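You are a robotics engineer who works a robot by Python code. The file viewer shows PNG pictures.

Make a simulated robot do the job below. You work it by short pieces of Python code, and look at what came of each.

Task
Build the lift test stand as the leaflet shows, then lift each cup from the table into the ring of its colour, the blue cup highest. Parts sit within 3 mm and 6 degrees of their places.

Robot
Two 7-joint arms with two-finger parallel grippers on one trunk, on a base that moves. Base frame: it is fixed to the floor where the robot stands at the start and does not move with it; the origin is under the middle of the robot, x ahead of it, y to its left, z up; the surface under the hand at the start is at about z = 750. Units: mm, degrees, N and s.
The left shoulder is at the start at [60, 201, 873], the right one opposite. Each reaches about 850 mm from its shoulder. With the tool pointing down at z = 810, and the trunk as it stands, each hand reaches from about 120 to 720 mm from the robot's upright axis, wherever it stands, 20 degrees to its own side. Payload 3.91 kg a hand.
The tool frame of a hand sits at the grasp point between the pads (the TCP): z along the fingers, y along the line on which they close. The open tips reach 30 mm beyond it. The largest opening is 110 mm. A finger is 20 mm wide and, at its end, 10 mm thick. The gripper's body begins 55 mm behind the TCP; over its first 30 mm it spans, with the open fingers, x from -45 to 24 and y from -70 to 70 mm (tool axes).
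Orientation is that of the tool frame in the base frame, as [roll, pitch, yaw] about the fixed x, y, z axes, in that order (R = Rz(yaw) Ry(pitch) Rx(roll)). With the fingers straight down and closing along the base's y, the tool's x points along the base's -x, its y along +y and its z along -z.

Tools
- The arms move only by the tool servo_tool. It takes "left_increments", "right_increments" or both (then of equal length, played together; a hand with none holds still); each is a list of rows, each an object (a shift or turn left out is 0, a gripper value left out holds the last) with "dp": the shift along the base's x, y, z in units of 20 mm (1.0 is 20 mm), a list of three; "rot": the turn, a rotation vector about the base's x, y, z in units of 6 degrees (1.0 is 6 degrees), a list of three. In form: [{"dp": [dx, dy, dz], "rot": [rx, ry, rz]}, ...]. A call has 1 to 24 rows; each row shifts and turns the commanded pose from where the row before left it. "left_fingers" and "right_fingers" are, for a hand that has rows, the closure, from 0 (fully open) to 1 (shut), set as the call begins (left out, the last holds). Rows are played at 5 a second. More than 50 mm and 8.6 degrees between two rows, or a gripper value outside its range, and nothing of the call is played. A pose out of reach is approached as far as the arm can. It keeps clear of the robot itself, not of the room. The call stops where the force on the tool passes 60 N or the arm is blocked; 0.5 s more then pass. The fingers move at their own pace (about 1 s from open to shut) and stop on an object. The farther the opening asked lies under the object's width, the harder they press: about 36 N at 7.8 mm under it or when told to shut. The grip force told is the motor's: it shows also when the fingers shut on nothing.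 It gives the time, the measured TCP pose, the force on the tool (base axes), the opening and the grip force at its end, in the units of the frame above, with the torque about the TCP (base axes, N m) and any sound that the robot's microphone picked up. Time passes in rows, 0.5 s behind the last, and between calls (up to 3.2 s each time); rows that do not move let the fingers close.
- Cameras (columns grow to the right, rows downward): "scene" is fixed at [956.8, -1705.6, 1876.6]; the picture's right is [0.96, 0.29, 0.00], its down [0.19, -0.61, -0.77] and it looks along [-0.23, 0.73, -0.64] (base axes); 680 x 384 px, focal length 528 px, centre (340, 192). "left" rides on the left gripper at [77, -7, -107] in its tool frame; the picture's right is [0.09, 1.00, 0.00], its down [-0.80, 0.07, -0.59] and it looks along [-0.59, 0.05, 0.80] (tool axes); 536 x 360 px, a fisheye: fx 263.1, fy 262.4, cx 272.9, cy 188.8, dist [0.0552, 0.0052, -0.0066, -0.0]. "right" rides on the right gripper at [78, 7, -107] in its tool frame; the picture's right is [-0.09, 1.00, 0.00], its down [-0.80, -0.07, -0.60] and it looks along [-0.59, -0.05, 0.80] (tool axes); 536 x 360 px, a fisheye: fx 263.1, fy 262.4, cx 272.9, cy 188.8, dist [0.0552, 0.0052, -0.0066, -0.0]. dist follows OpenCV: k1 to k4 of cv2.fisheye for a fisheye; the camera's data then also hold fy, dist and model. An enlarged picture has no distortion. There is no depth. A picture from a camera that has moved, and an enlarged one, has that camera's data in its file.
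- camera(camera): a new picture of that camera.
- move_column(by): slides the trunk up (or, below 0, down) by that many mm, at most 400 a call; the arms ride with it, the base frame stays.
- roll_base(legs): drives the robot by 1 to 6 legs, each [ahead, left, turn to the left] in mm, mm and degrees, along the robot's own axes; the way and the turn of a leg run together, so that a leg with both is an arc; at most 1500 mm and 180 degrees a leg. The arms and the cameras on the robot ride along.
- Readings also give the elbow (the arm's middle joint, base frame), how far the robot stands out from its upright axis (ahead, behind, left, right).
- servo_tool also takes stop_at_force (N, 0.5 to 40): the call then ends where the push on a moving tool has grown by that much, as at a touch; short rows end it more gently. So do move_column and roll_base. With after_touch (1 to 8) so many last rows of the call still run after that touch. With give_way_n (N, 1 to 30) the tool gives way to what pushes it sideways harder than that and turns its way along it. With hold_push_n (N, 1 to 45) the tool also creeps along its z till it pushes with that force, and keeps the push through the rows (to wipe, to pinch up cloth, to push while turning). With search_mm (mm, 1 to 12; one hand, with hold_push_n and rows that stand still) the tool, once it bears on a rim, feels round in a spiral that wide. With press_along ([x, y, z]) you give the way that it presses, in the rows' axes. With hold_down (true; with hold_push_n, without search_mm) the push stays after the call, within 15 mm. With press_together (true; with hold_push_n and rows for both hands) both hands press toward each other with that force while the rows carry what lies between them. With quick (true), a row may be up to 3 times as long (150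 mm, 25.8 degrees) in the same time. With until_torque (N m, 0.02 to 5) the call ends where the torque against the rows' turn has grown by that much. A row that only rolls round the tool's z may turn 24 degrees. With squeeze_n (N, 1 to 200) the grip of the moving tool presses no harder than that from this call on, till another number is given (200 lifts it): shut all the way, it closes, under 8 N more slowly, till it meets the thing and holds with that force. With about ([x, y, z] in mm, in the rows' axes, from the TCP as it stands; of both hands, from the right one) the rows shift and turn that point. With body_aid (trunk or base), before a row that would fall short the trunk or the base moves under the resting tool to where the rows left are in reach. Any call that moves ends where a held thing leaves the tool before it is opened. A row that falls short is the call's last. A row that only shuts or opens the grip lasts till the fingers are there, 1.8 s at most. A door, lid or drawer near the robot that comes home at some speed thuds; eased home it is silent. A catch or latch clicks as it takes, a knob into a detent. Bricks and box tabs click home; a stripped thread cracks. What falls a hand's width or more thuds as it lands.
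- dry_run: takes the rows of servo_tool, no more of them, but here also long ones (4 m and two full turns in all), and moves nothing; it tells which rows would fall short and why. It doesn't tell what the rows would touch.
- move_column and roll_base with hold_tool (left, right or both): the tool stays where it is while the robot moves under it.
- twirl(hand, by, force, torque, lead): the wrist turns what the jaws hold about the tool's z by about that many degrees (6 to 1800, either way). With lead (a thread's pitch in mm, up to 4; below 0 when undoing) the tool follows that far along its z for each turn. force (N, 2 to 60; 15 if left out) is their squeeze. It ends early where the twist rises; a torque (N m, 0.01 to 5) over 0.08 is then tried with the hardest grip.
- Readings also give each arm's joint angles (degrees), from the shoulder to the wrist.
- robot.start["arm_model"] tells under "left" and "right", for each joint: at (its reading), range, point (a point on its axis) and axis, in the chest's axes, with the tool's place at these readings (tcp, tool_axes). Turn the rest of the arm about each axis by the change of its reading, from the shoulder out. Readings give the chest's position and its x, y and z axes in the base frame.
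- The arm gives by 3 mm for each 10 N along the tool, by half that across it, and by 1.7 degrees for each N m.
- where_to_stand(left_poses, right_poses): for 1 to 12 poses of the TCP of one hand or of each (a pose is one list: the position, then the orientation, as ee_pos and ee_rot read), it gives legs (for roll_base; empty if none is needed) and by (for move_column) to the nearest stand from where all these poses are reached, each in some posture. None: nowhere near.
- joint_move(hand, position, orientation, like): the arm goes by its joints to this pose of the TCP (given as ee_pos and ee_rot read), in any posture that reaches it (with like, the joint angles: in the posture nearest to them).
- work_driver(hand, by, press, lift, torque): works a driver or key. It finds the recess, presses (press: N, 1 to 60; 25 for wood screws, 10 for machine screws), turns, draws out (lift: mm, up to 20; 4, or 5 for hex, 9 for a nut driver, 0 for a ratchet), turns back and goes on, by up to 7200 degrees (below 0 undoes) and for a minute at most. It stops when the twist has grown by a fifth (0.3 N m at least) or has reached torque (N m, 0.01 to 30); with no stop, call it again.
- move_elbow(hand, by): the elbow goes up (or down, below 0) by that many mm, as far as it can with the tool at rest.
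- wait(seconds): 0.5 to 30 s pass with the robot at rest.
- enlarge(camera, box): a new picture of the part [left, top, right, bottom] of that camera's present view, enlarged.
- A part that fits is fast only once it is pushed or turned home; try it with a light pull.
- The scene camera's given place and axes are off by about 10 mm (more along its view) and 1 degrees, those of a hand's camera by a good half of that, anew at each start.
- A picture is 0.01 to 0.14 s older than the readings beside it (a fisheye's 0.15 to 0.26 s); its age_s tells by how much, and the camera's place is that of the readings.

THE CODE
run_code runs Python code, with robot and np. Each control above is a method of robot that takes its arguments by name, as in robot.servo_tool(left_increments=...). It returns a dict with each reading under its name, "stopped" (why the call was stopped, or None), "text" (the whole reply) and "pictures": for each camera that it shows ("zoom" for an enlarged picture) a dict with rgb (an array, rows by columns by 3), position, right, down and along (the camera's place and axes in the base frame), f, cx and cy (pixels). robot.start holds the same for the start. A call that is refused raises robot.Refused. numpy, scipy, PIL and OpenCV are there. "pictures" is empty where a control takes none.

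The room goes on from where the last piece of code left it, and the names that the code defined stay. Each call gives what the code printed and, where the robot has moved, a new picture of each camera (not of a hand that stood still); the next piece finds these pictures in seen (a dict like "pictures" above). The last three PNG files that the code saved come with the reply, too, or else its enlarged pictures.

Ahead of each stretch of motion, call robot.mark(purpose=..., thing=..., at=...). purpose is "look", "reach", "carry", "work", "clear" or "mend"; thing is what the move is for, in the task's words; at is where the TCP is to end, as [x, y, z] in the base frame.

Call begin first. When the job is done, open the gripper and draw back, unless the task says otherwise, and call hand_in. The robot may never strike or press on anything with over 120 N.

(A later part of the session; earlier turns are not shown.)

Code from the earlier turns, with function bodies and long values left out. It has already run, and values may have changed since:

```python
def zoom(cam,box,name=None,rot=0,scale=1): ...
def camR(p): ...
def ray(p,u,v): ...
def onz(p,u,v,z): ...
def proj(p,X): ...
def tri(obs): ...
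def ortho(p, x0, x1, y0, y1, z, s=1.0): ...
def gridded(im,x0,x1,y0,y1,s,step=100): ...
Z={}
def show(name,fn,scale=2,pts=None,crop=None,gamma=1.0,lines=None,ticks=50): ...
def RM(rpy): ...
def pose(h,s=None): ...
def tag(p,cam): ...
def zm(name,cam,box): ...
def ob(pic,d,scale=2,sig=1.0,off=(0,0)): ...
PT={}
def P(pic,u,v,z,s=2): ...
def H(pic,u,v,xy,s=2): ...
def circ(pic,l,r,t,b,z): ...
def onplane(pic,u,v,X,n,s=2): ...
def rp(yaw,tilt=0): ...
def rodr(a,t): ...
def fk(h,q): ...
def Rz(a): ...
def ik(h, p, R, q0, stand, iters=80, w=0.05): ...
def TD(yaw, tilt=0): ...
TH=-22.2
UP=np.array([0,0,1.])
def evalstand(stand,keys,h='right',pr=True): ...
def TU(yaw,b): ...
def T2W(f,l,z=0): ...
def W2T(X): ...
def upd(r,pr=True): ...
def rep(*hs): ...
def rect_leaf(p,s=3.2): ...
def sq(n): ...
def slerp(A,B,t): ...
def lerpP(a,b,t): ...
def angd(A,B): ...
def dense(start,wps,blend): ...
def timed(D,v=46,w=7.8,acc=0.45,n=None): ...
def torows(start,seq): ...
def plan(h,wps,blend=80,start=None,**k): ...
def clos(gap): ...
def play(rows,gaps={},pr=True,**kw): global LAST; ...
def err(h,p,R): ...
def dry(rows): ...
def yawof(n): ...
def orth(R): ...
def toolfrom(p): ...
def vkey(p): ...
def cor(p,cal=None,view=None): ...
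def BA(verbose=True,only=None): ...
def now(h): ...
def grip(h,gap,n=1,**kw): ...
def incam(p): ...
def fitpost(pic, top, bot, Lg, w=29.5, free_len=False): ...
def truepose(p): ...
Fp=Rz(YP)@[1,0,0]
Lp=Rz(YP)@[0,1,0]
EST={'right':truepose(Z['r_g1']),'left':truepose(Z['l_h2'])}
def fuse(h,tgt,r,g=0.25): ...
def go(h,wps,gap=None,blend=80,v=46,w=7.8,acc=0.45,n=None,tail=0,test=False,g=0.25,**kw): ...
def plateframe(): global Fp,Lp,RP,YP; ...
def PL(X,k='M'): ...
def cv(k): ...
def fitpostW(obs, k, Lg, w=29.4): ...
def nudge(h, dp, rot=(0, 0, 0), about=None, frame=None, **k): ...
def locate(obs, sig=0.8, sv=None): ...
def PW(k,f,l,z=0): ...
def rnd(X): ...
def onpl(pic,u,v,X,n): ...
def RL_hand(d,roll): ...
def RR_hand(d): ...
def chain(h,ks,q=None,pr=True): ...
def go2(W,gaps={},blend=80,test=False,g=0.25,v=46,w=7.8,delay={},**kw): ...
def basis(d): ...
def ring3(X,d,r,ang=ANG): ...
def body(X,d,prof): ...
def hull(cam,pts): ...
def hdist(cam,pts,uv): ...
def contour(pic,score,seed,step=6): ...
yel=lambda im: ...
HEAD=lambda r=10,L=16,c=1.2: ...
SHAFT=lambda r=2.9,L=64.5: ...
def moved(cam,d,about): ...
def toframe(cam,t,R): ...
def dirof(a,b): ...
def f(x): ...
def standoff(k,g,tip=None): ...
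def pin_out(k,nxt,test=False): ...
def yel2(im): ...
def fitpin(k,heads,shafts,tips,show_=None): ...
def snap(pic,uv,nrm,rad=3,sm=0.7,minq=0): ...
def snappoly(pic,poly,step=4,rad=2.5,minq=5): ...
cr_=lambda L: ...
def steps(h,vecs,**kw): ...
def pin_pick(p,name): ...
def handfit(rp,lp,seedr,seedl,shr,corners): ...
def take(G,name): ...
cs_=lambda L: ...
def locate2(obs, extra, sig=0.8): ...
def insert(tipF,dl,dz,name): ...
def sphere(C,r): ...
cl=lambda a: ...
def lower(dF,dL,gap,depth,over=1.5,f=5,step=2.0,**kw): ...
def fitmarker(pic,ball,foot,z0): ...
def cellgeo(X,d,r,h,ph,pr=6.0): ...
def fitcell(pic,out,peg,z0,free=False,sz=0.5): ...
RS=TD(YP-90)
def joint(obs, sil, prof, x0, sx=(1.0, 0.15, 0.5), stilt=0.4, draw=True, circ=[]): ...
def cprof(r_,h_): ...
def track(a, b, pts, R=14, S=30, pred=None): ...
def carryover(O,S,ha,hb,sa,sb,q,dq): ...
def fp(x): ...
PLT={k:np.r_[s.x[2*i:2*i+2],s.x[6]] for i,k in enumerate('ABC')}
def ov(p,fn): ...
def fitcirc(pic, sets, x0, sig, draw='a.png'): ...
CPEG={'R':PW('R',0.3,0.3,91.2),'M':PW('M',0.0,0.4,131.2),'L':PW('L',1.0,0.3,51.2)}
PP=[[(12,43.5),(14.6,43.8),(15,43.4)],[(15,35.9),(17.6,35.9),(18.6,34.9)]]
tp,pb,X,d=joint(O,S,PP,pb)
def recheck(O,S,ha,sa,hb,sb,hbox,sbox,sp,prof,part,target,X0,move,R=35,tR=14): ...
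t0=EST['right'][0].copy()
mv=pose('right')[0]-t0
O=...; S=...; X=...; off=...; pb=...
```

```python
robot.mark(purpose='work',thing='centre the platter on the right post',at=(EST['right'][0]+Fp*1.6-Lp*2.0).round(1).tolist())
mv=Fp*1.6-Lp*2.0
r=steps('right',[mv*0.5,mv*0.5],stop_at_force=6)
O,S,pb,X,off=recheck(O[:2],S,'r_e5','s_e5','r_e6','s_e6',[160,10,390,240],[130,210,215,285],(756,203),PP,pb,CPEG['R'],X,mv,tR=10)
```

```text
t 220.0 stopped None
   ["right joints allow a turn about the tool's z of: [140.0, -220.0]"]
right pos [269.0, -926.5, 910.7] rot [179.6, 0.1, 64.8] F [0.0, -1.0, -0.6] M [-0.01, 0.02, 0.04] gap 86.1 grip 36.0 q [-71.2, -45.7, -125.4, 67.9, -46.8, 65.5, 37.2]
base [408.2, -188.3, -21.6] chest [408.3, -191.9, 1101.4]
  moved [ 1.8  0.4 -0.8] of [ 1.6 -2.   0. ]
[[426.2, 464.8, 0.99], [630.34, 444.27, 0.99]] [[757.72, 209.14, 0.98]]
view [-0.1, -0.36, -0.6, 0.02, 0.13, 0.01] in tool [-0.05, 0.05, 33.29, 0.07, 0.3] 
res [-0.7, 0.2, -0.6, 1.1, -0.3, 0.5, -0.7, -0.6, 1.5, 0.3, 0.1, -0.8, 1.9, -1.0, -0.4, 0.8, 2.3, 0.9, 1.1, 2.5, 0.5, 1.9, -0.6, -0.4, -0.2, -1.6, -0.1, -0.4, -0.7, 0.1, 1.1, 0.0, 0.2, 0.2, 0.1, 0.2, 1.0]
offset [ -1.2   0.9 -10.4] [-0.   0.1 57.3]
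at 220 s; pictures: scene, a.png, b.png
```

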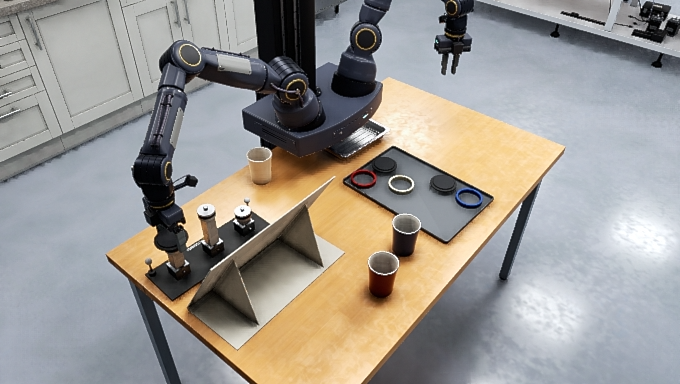

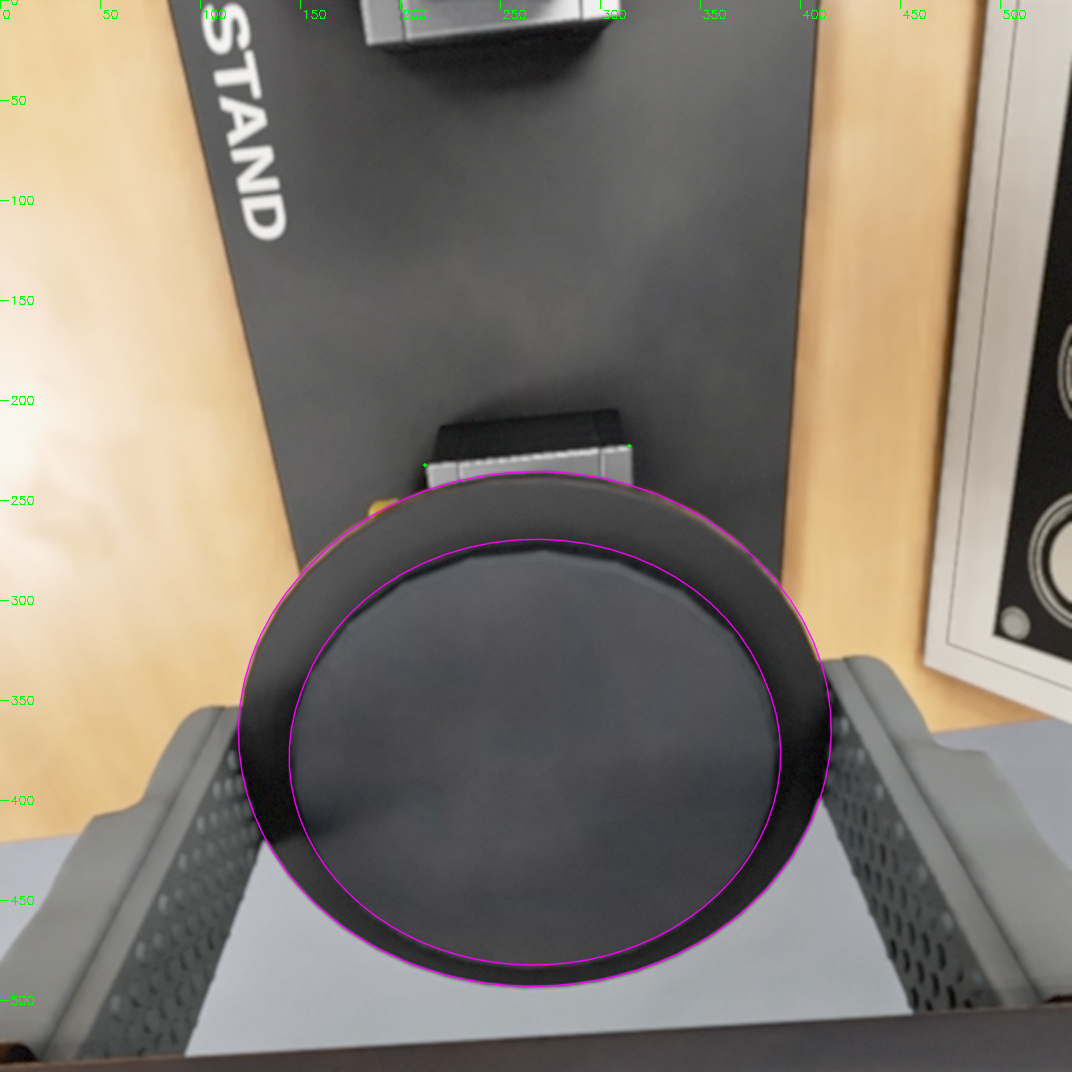

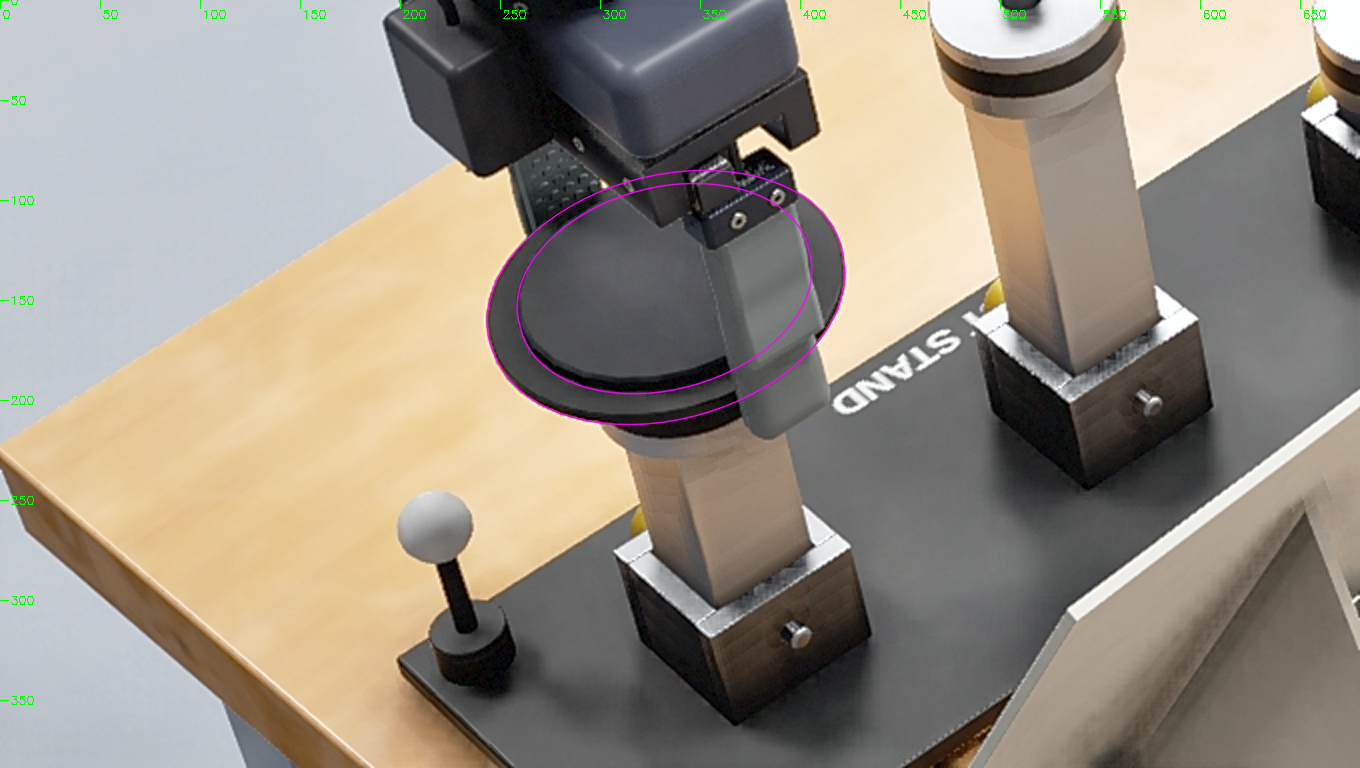

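```python
t,R=EST['right'];RPC=TD(TH-52)
gP=np.array([*PLT['C'][:2],787.0])
w=[(t+UP*80,R,45),(T2W(625,-590,995),TD(TH-88),110),(T2W(740,-300,970),TD(TH-72),120),(gP+UP*115,RPC,75),(gP,RPC)]
rows,seq=plan('right',w,80,start=EST['right'],v=46,w=7.8,acc=0.45,n=None)
print(len(rows))
chain('right',[(str(i),q[0],q[1]) for i,q in enumerate(seq)])
go('right',w,test=True,n=24)
```

```text
25
   right 0      err   0.0 margin  29 [ -66.  -55. -104.   66.  -65.   77.   43.] elbow [ 400. -525. 1196.] wrist [ 597. -757. 1126.]
   right 1      err   0.0 margin  32 [ -65.  -52. -103.   65.  -63.   80.   42.] elbow [ 402. -520. 1213.] wrist [ 597. -757. 1157.]
   right 2      err   0.0 margin  35 [ -62.  -47. -101.   71.  -59.   80.   44.] elbow [ 397. -504. 1245.] wrist [ 601. -734. 1193.]
   right 3      err   0.0 margin  39 [-56. -42. -98.  83. -56.  76.  48.] elbow [ 386. -484. 1273.] wrist [ 609. -689. 1197.]
   right 4      err   0.0 margin  44 [-51. -38. -95.  93. -54.  71.  52.] elbow [ 382. -464. 1297.] wrist [ 617. -644. 1198.]
   right 5      err   0.0 margin  48 [-47. -33. -92. 102. -51.  67.  55.] elbow [ 385. -445. 1320.] wrist [ 628. -599. 1198.]
   right 6      err   0.0 margin  42 [-44. -29. -89. 110. -49.  62.  59.] elbow [ 395. -429. 1341.] wrist [ 641. -555. 1196.]
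   right 7      err   0.0 margin  35 [-43. -24. -86. 117. -46.  57.  62.] elbow [ 413. -413. 1361.] wrist [ 656. -512. 1193.]
   right 8      err   0.0 margin  29 [-43. -17. -84. 123. -42.  52.  64.] elbow [ 439. -395. 1382.] wrist [ 673. -469. 1190.]
   right 9      err   0.0 margin  24 [-42.  -8. -81. 128. -33.  45.  62.] elbow [ 478. -363. 1406.] wrist [ 690. -426. 1186.]
   right 10     err   0.0 margin  21 [-34.  -0. -67. 131. -27.  41.  63.] elbow [ 509. -336. 1419.] wrist [ 707. -384. 1182.]
   right 11     err   0.0 margin  19 [-33.   5. -58. 133. -23.  38.  68.] elbow [ 535. -320. 1423.] wrist [ 726. -342. 1177.]
   right 12     err   0.0 margin  19 [-36.  11. -53. 133. -18.  36.  70.] elbow [ 564. -296. 1426.] wrist [ 746. -301. 1172.]
   right 13     err   0.0 margin  21 [-39.  18. -48. 131. -11.  34.  71.] elbow [ 594. -266. 1426.] wrist [ 767. -261. 1166.]
   right 14     err   0.0 margin  24 [-41.  26. -44. 128.  -4.  33.  71.] elbow [ 620. -233. 1421.] wrist [ 790. -221. 1159.]
   right 15     err   0.0 margin  29 [-43.  32. -41. 123.   1.  34.  71.] elbow [ 642. -200. 1412.] wrist [ 814. -183. 1152.]
   right 16     err   0.0 margin  35 [-45.  39. -39. 117.   6.  35.  70.] elbow [ 660. -168. 1400.] wrist [ 838. -144. 1144.]
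   right 17     err   0.0 margin  42 [-46.  45. -37. 110.  10.  37.  70.] elbow [ 675. -137. 1385.] wrist [ 862. -106. 1137.]
   right 18     err   0.0 margin  49 [-47.  51. -35. 103.  12.  40.  71.] elbow [ 688. -110. 1367.] wrist [ 886.  -68. 1129.]
   right 19     err   0.0 margin  58 [-47.  57. -33.  94.  14.  44.  71.] elbow [ 701.  -86. 1346.] wrist [ 910.  -29. 1121.]
   right 20     err   0.0 margin  55 [-46.  63. -31.  85.  14.  47.  73.] elbow [ 716.  -65. 1320.] wrist [ 934.    8. 1109.]
   right 21     err   0.0 margin  48 [-44.  70. -29.  77.  13.  48.  74.] elbow [ 735.  -49. 1287.] wrist [ 951.   35. 1077.]
   right 22     err   0.0 margin  42 [-41.  76. -26.  73.  12.  45.  75.] elbow [ 754.  -43. 1255.] wrist [ 956.   43. 1033.]
   right 23     err   0.0 margin  39 [-39.  79. -24.  72.  10.  42.  76.] elbow [ 766.  -43. 1234.] wrist [ 956.   43. 1002.]
   right 24     err   0.0 margin  38 [-38.  80. -23.  71.   8.  41.  77.] elbow [ 771.  -45. 1227.] wrist [956.  43. 992.]
24 rows: every row is in reach
at 220 s; pictures: scene
```

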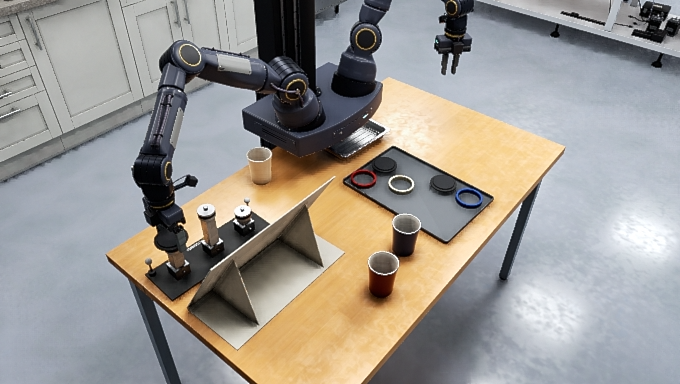

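```python
robot.mark(purpose='clear',thing='platter',at=(t+UP*80).round(1).tolist())
grip('right',102)
robot.mark(purpose='reach',thing='second platter',at=gP.round(1).tolist())
r=go('right',w,n=24)
zm('r_f3','right',[150,40,400,260]);show('r_f3','a.png',2,gamma=0.5)
zm('s_f0','scene',[130,210,215,285]);show('s_f0','b.png',2,gamma=0.6)
```

```text
t 220.8 stopped None
   ["right joints allow a turn about the tool's z of: [140.0, -220.0]"]
right pos [268.6, -926.9, 911.2] rot [179.8, 0.1, 64.7] F [0.2, 0.4, -0.2] M [-0.03, 0.0, -0.01] gap 102.5 grip 0.0 q [-71.2, -45.8, -125.4, 67.6, -46.8, 65.8, 37.0]
base [408.2, -188.3, -21.6] chest [408.3, -191.7, 1101.4]
t 226.5 stopped None
   ["right joints allow a turn about the tool's z of: [120.0, -290.0]"]
right pos [904.0, -320.9, 789.8] rot [-179.9, 0.4, 105.5] F [-0.1, -0.3, -0.6] M [-0.02, 0.01, 0.01] gap 102.5 grip 0.0 q [-46.5, 84.3, -37.4, 71.3, 30.9, 44.4, 64.8]
base [408.3, -188.3, -21.6] chest [411.9, -189.7, 1101.8]
  err [2.8 0.  2.8] [-0.41, -0.01, -0.3]
at 227 s; pictures: scene, right, a.png, b.png
```

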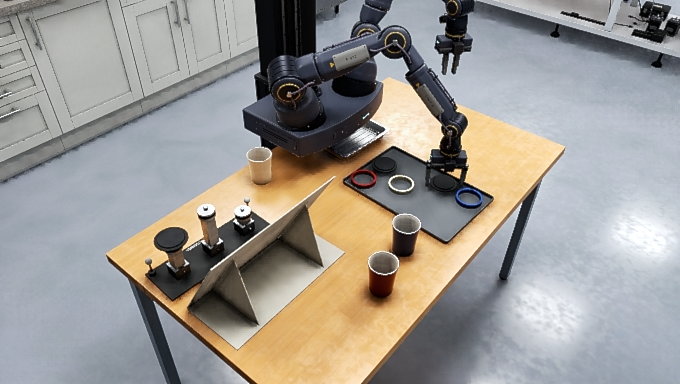

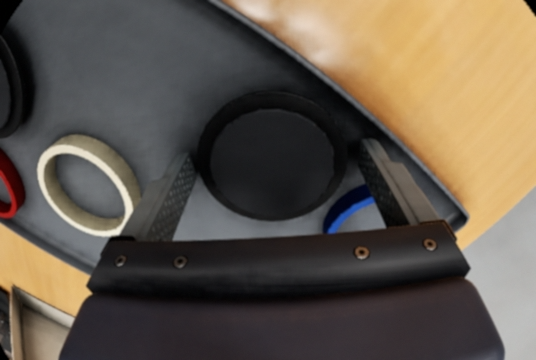

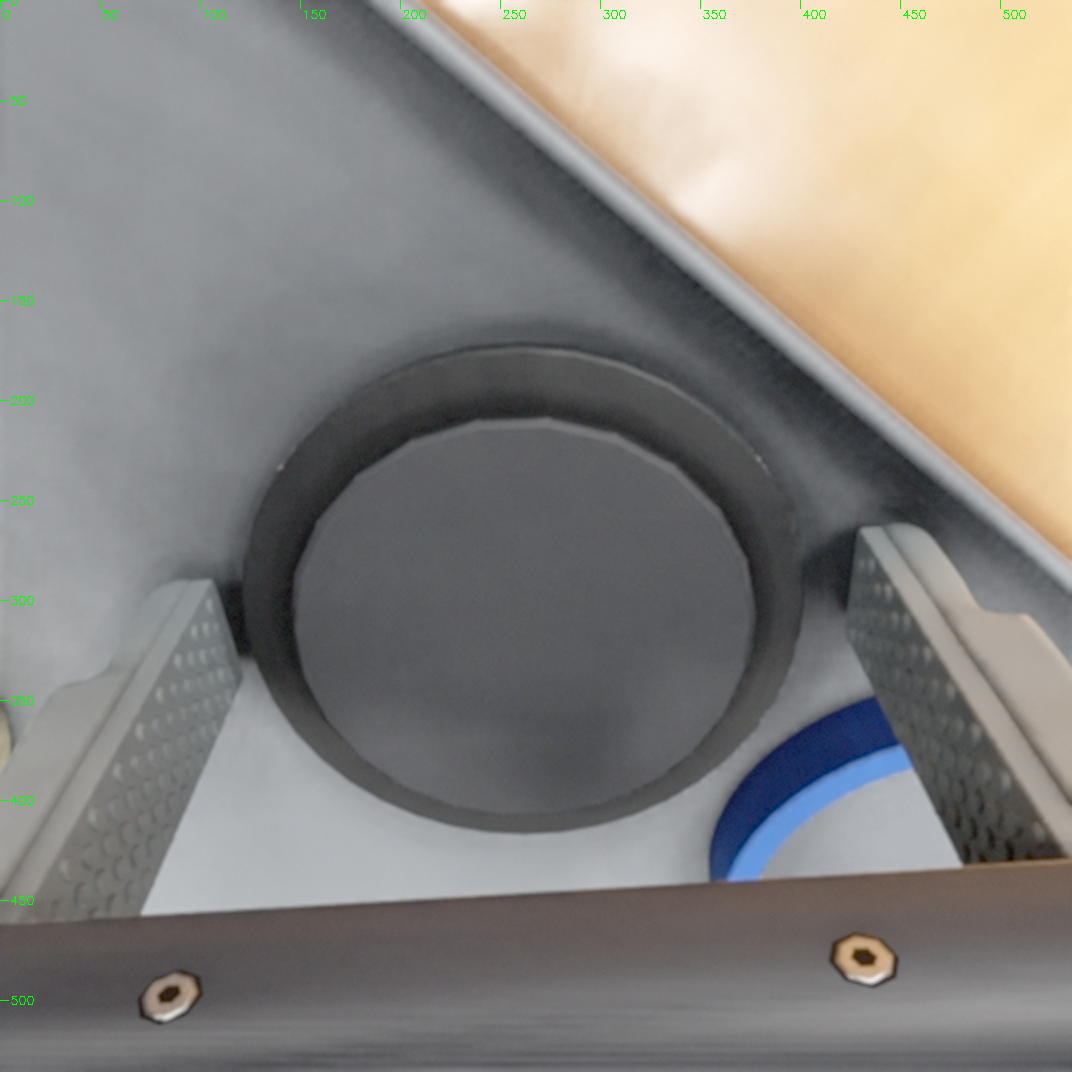

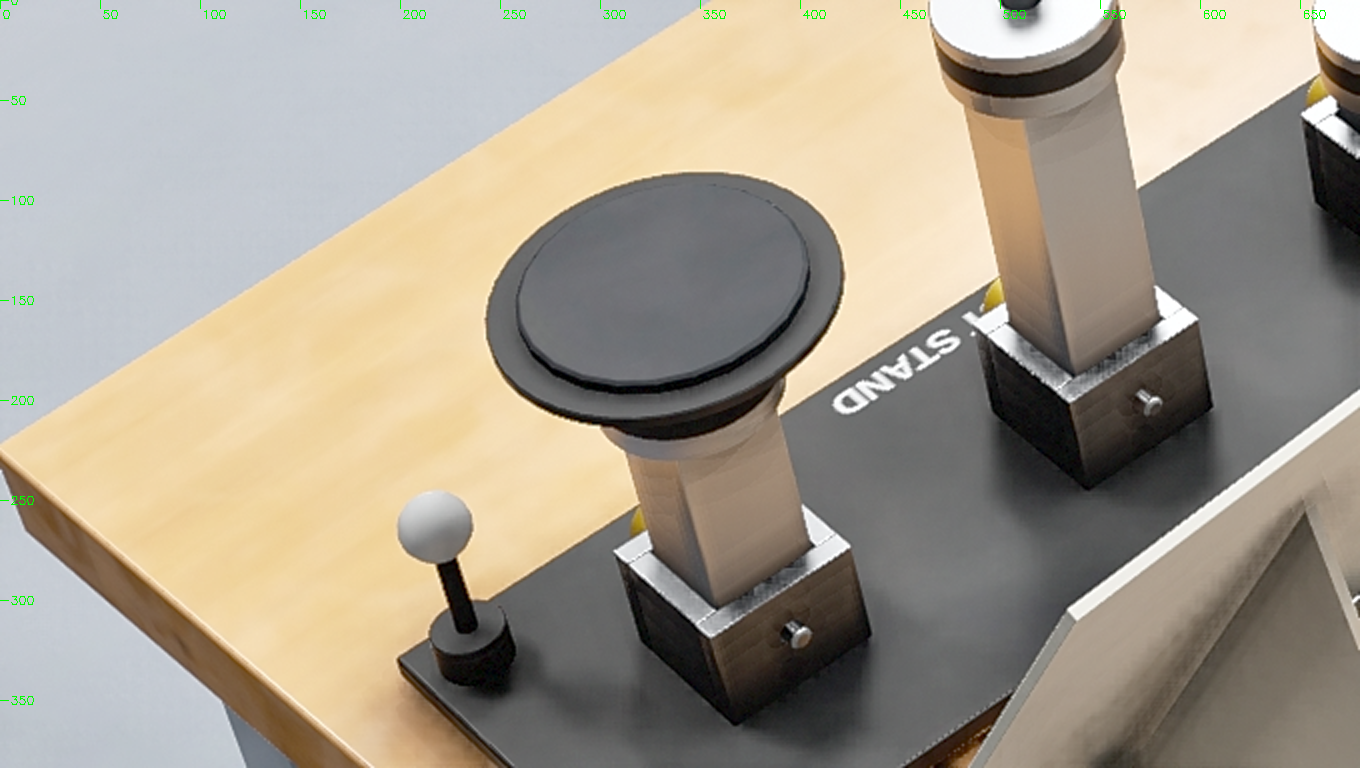

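```python
grip('right',0)
zm('r_f4','right',[180,70,370,240])
def autocirc(pic,sets,x,rad=4):
    ci=incam(Z[pic]);out=[]
    d=np.array([np.sin(np.radians(x[3])),0,-np.cos(np.radians(x[3]))])
    for h,r,angs in sets:
        P_=np.array([x[:3]+d*h+r*np.array([np.cos(np.radians(a)),np.sin(np.radians(a)),0]) for a in angs]);Q_=np.array([x[:3]+d*h+(r+1)*np.array([np.cos(np.radians(a)),np.sin(np.radians(a)),0]) for a in angs])
        uv=proj(ci,P_);n=proj(ci,Q_)-uv;n/=np.linalg.norm(n,axis=1)[:,None]
        o,Q=snap(pic,uv,n,rad);out.append((h,r,o[Q>1.0]*2))
    return out
show('r_f4','a.png',2,gamma=0.5)
```

```text
t 227.7 stopped None
   ["right joints allow a turn about the tool's z of: [120.0, -290.0]"]
right pos [904.2, -321.1, 789.4] rot [-179.7, 0.5, 105.7] F [-0.2, -0.7, 0.3] M [0.01, -0.02, 0.0] gap 86.6 grip 36.3 q [-46.4, 84.5, -37.5, 71.0, 30.7, 44.8, 64.9]
base [408.3, -188.3, -21.6] chest [412.0, -189.7, 1101.8]
at 228 s; pictures: scene, right, a.png
```

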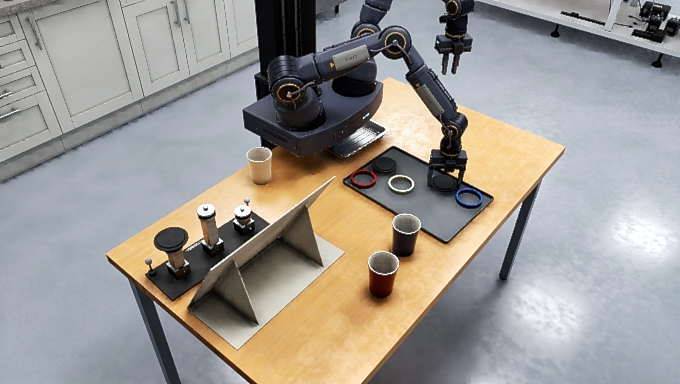

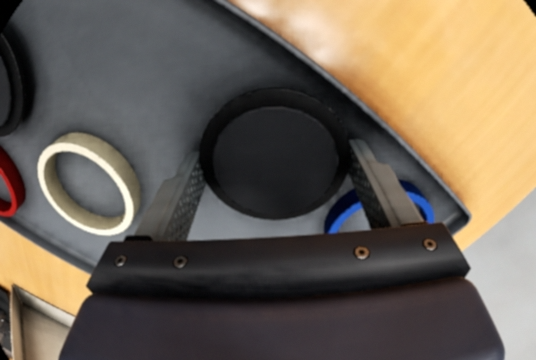

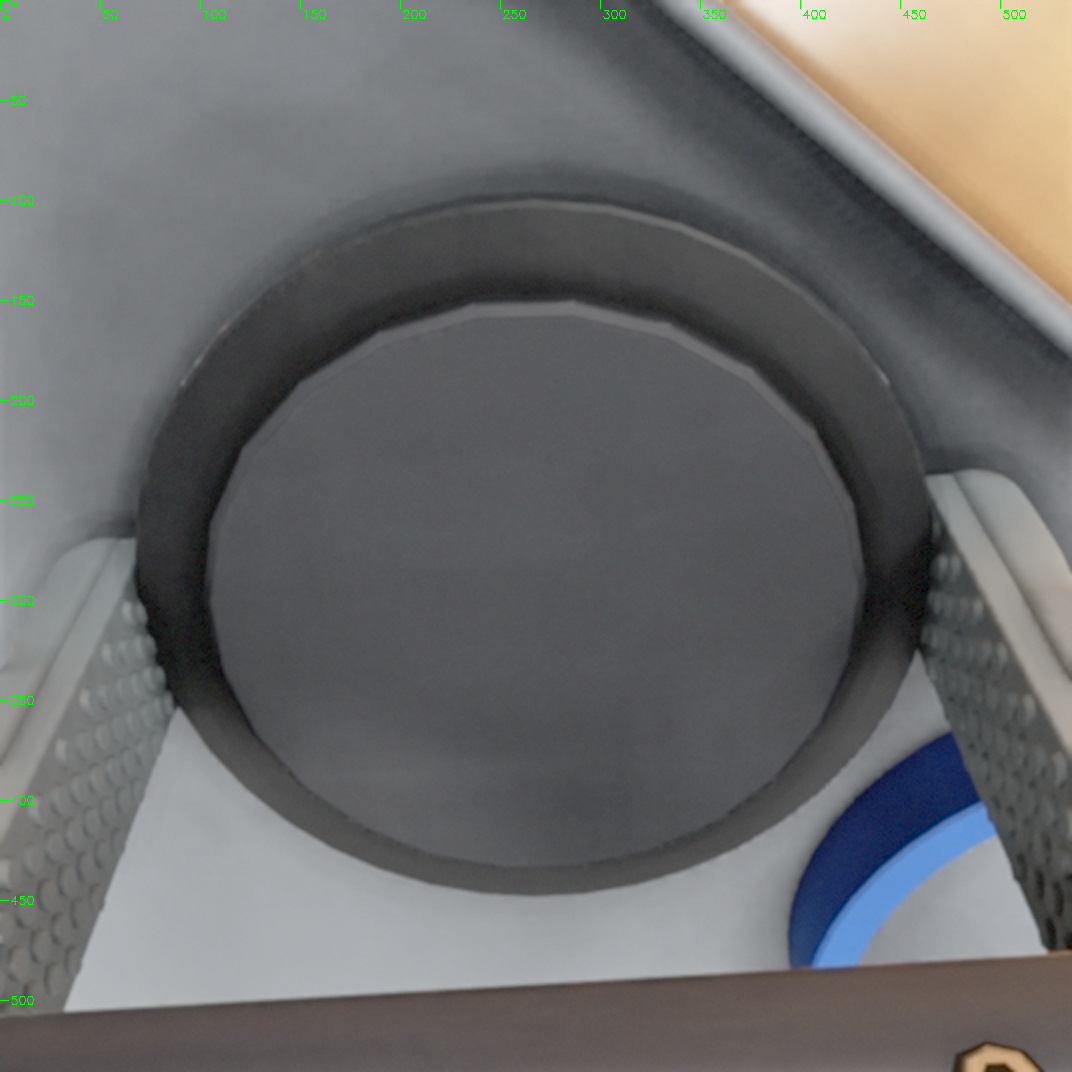

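```python
x=fitcirc('r_f4',[(15,43.7,[(540,199),(535,895),(137,555),(935,540),(750,255),(310,256),(260,800),(820,790)]),(18.2,35.7,[(530,301),(535,866),(208,575),(864,575),(380,331),(750,367)])],[2,0,35.2],[5,.5,.6,.4,.1,.1],draw=None)
pb=x[:3]+np.array([-0.1,0,-0.4])
# keep planning from the commanded pose
EST['right']=(gP+Fp*1.3-Lp*0.2+UP*0.7,RPC)
t,R=EST['right']
hv=CPEG['M']+UP*7-RS@pb
w=[(t+UP*120,R,80),(T2W(760,-310,960),TD(TH-78),120),(np.array([hv[0],hv[1],1025]),RS,50),(hv,RS)]
rows,seq=plan('right',w,80,start=EST['right'],v=46,w=7.8,acc=0.45,n=None)
print(len(rows),[W2T(s_[0]).round().tolist() for s_ in seq])
go('right',w,test=True)
```

```text
in tool [2.31, 0.11, 35.34, -0.01, 43.76, 35.61] [-0.2, -0.3, -0.7, 0.5, -1.2, 2.5, 0.1, -0.1, -1.8, 0.5, -1.2, 0.3, 1.0, 0.2, 0.1, 0.2, 0.2, -0.0, 0.6, -0.9]
22 [[957.0, 43.0, 798.0], [957.0, 43.0, 829.0], [953.0, 35.0, 873.0], [937.0, 8.0, 906.0], [916.0, -30.0, 919.0], [894.0, -70.0, 924.0], [872.0, -110.0, 930.0], [849.0, -150.0, 936.0], [827.0, -190.0, 942.0], [805.0, -229.0, 948.0], [784.0, -270.0, 954.0], [763.0, -310.0, 961.0], [742.0, -351.0, 968.0], [723.0, -391.0, 976.0], [703.0, -433.0, 984.0], [684.0, -474.0, 992.0], [665.0, -515.0, 1000.0], [646.0, -556.0, 1008.0], [627.0, -597.0, 1016.0], [609.0, -636.0, 1009.0], [605.0, -645.0, 980.0], [605.0, -645.0, 970.0]]
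22 rows: every row is in reach
at 228 s; pictures: scene
```

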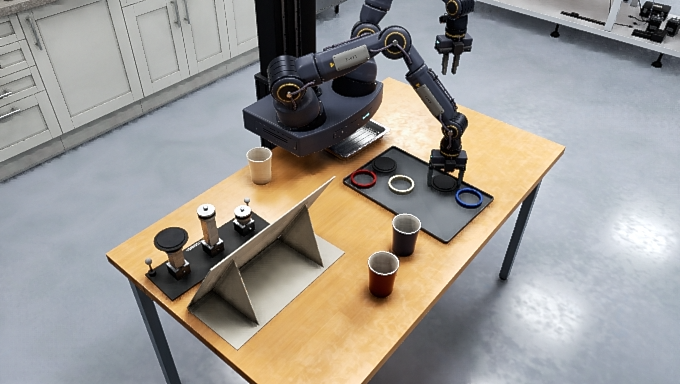

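```python
robot.mark(purpose='carry',thing='platter onto the middle load cell',at=(hv-UP*17).round(1).tolist())
r=go('right',w,g=0,tail=1)
CMD=(hv.copy(),RS)
zm('r_f5','right',[160,0,390,230]);show('r_f5','a.png',2,gamma=0.6)
zm('s_f5','scene',[165,180,250,255]);show('s_f5','b.png',2,gamma=0.6)
```

```text
t 233.3 stopped None
   ["right joints allow a turn about the tool's z of: [200.0, -190.0]"]
right pos [314.6, -827.3, 969.3] rot [-179.9, 0.4, 65.0] F [1.1, 0.7, -1.3] M [-0.03, 0.02, 0.0] gap 86.5 grip 36.3 q [31.9, 25.5, -60.5, 95.4, 26.2, 52.5, -5.0]
base [408.2, -188.3, -21.6] chest [408.4, -191.2, 1103.0]
  err [-1.8 -1.  -0.3] [-0.32, 0.26, 0.22]
at 233 s; pictures: scene, right, a.png, b.png
```

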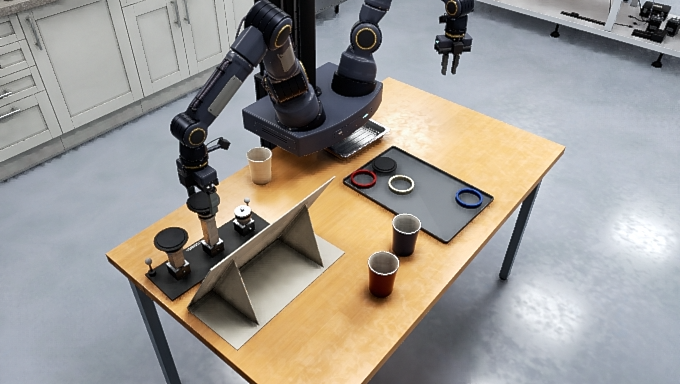

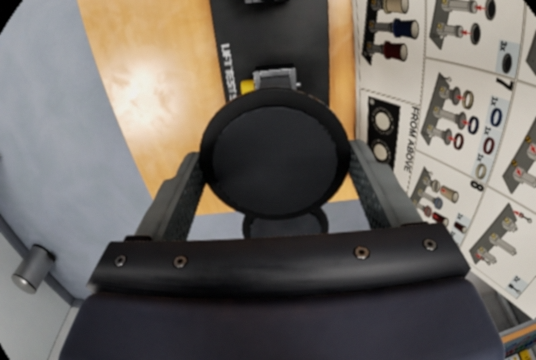

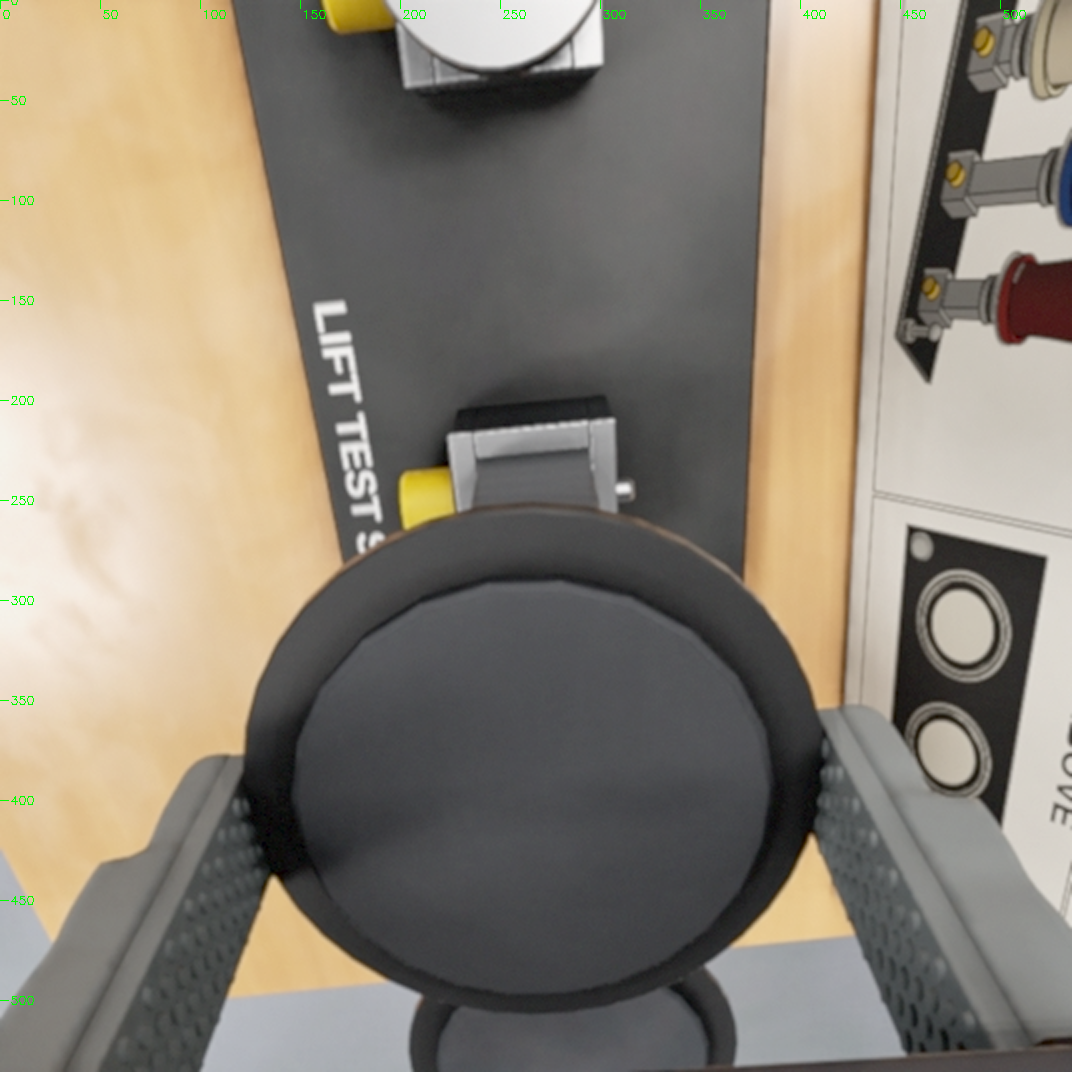

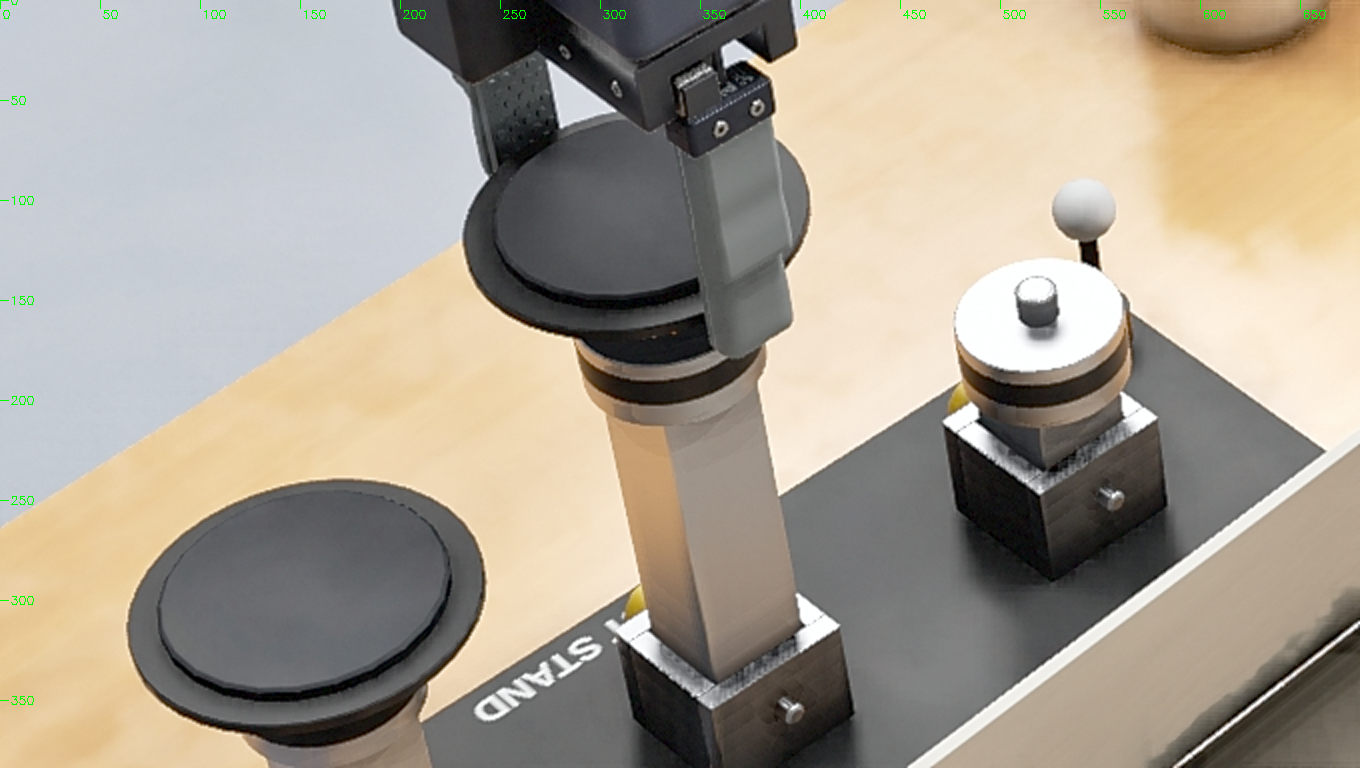

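```python
O=[('r_f5',PW('M',-22,22),447,434),('r_f5',PW('M',22,22),615,418),('r_f5',PW('L',-22,-22),404,90),('r_f5',PW('L',22,-22),603,66)]
S=[('r_f5',0,[(535,503),(535,1013),(245,760),(822,750),(345,566),(742,579),(325,938),(745,935)]),('r_f5',1,[(535,994),(294,785),(773,780)]),
   ('s_f5',0,[(463,237),(810,207),(490,297),(540,328),(610,340),(590,117),(790,152),(795,252)]),('s_f5',1,[(495,222),(615,307),(545,290)])]
tp,pb,X,d=joint(O,S,PP,pb);off=((X-CPEG['M'])@RP);print(off.round(2),(np.degrees(d@RP)).round(2))
print('commanded',((CMD[0]+tp[1]@pb-CPEG['M'])@RP).round(2))
```

```text
view [0.01, -0.58, 1.08, -0.12, 0.02, -0.03] in tool [2.18, 0.13, 34.99, 0.29, 0.09] 
res [0.5, 0.5, -0.4, 0.5, 0.3, -0.2, 0.1, 0.2, -0.3, -0.7, -1.1, -1.3, 0.1, 1.3, 0.4, 0.5, 1.0, -0.7, -1.1, 0.4, -0.1, -0.1, 0.9, 1.8, 0.2, -0.6, -0.8, -1.0, -0.7, -2.9, 0.0, -0.7, 1.4, -1.0, 0.2, -0.3, -0.0, 0.1, 0.1, 0.7, 0.3]
[-1.7 -1.6  6.3] [ 0.1  0.5 57.3]
commanded [ 0.  -0.2  6.9]
at 233 s; pictures: a.png, b.png
```

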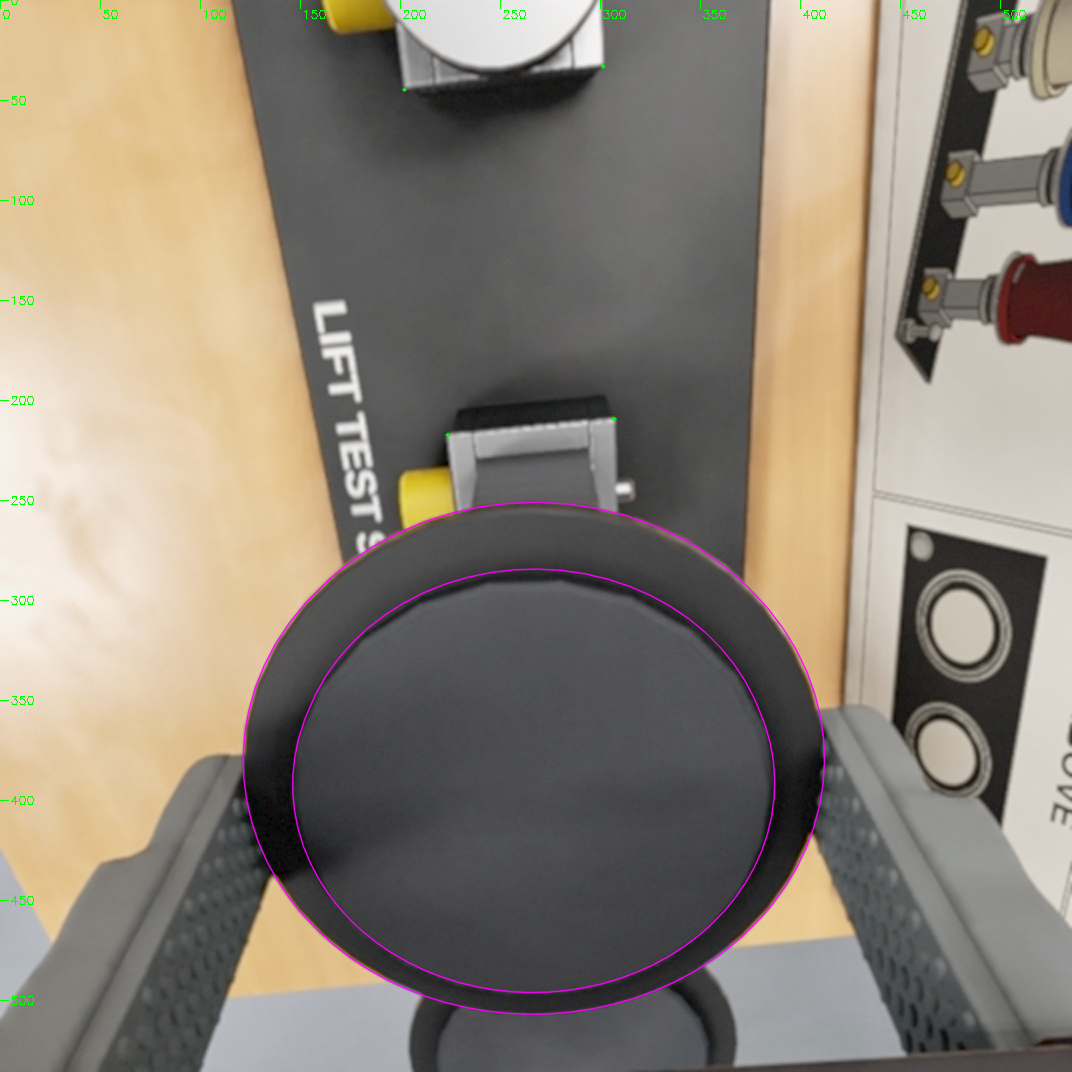

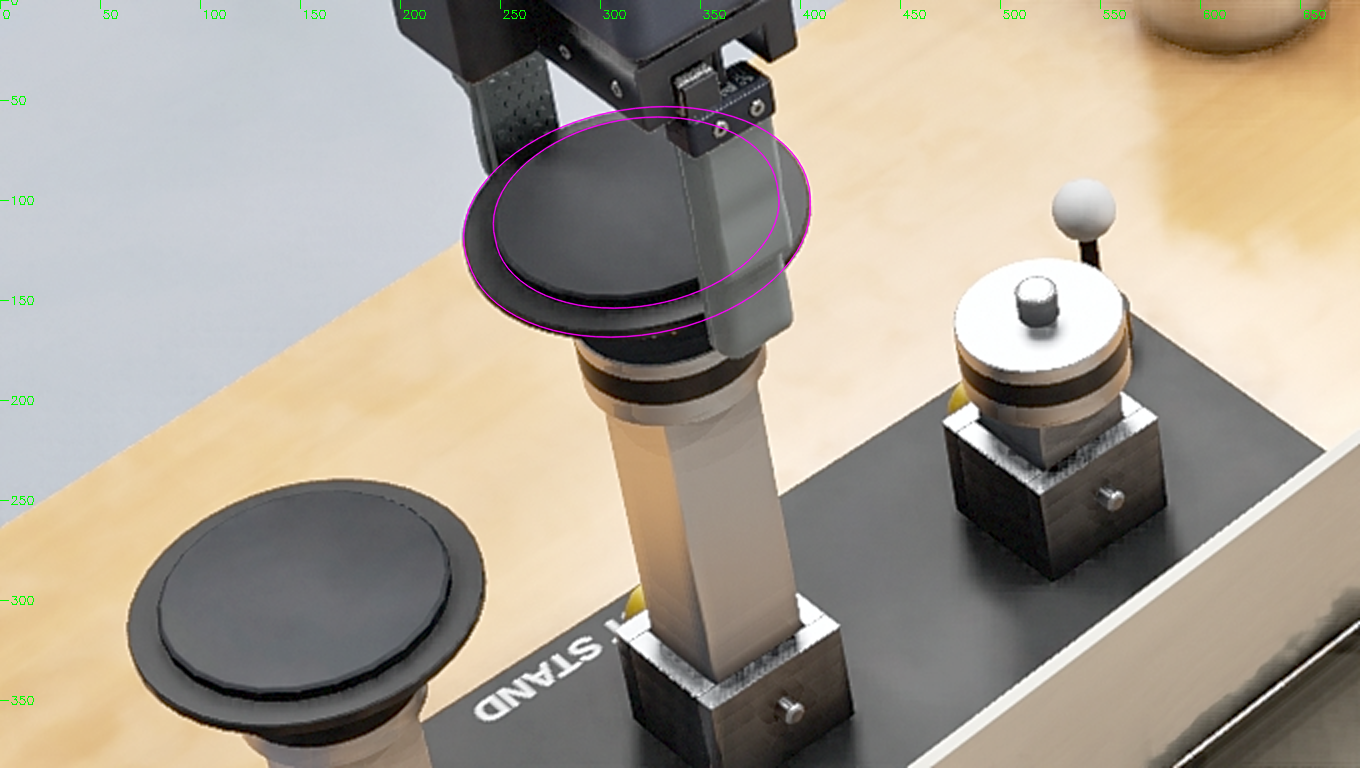

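```python
EST['right']=tp
mv=Fp*0.5+Lp*0.6-UP*4.8
r=steps('right',[mv/3]*3,stop_at_force=6);CMD=(CMD[0]+mv,RS)
O,S,pb,X,off=recheck(O,S,'r_f5','s_f5','r_f6','s_f6',[160,0,390,230],[165,180,250,255],(738,118),PP,pb,CPEG['M'],X,mv+Fp*.5+Lp*.5)
print('commanded',((CMD[0]+tp[1]@pb-CPEG['M'])@RP).round(2))
```

```text
t 234.2 stopped None
   ["right joints allow a turn about the tool's z of: [200.0, -190.0]"]
right pos [315.6, -826.3, 964.8] rot [-179.9, 0.4, 65.0] F [-0.1, 0.1, -0.5] M [0.0, 0.04, -0.03] gap 86.5 grip 36.0 q [32.1, 25.9, -60.1, 95.8, 26.6, 51.8, -5.1]
base [408.3, -188.3, -21.6] chest [408.4, -191.3, 1103.0]
  moved [ 1.1  1.1 -4.2] of [ 0.5  0.6 -4.8]
[[441.91, 441.93, 1.0], [610.85, 425.92, 0.99], [397.22, 95.32, 1.0], [598.55, 71.15, 1.0]] [[748.38, 132.02, 0.95]]
view [-0.42, -0.36, 0.9, -0.1, 0.09, -0.02] in tool [2.18, 0.14, 35.01, 0.3, 0.07] 
res [-0.0, 0.6, -0.4, 0.8, 0.1, -0.4, 0.1, 0.3, -0.4, -0.7, -1.0, -1.3, 0.1, 1.2, 0.4, 0.5, 1.0, -0.6, -1.1, 0.5, 0.3, 0.0, 1.0, 1.8, -0.1, -0.3, -0.6, -0.9, -0.7, -2.9, -0.5, -0.4, 1.1, -0.8, 0.7, -0.2, -0.0, 0.1, 0.1, 0.8, 0.2]
offset [-0.  -0.5  1.8] [ 0.2  0.5 57.3]
commanded [0.5 0.4 2.1]
at 234 s; pictures: scene, right, a.png, b.png
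```

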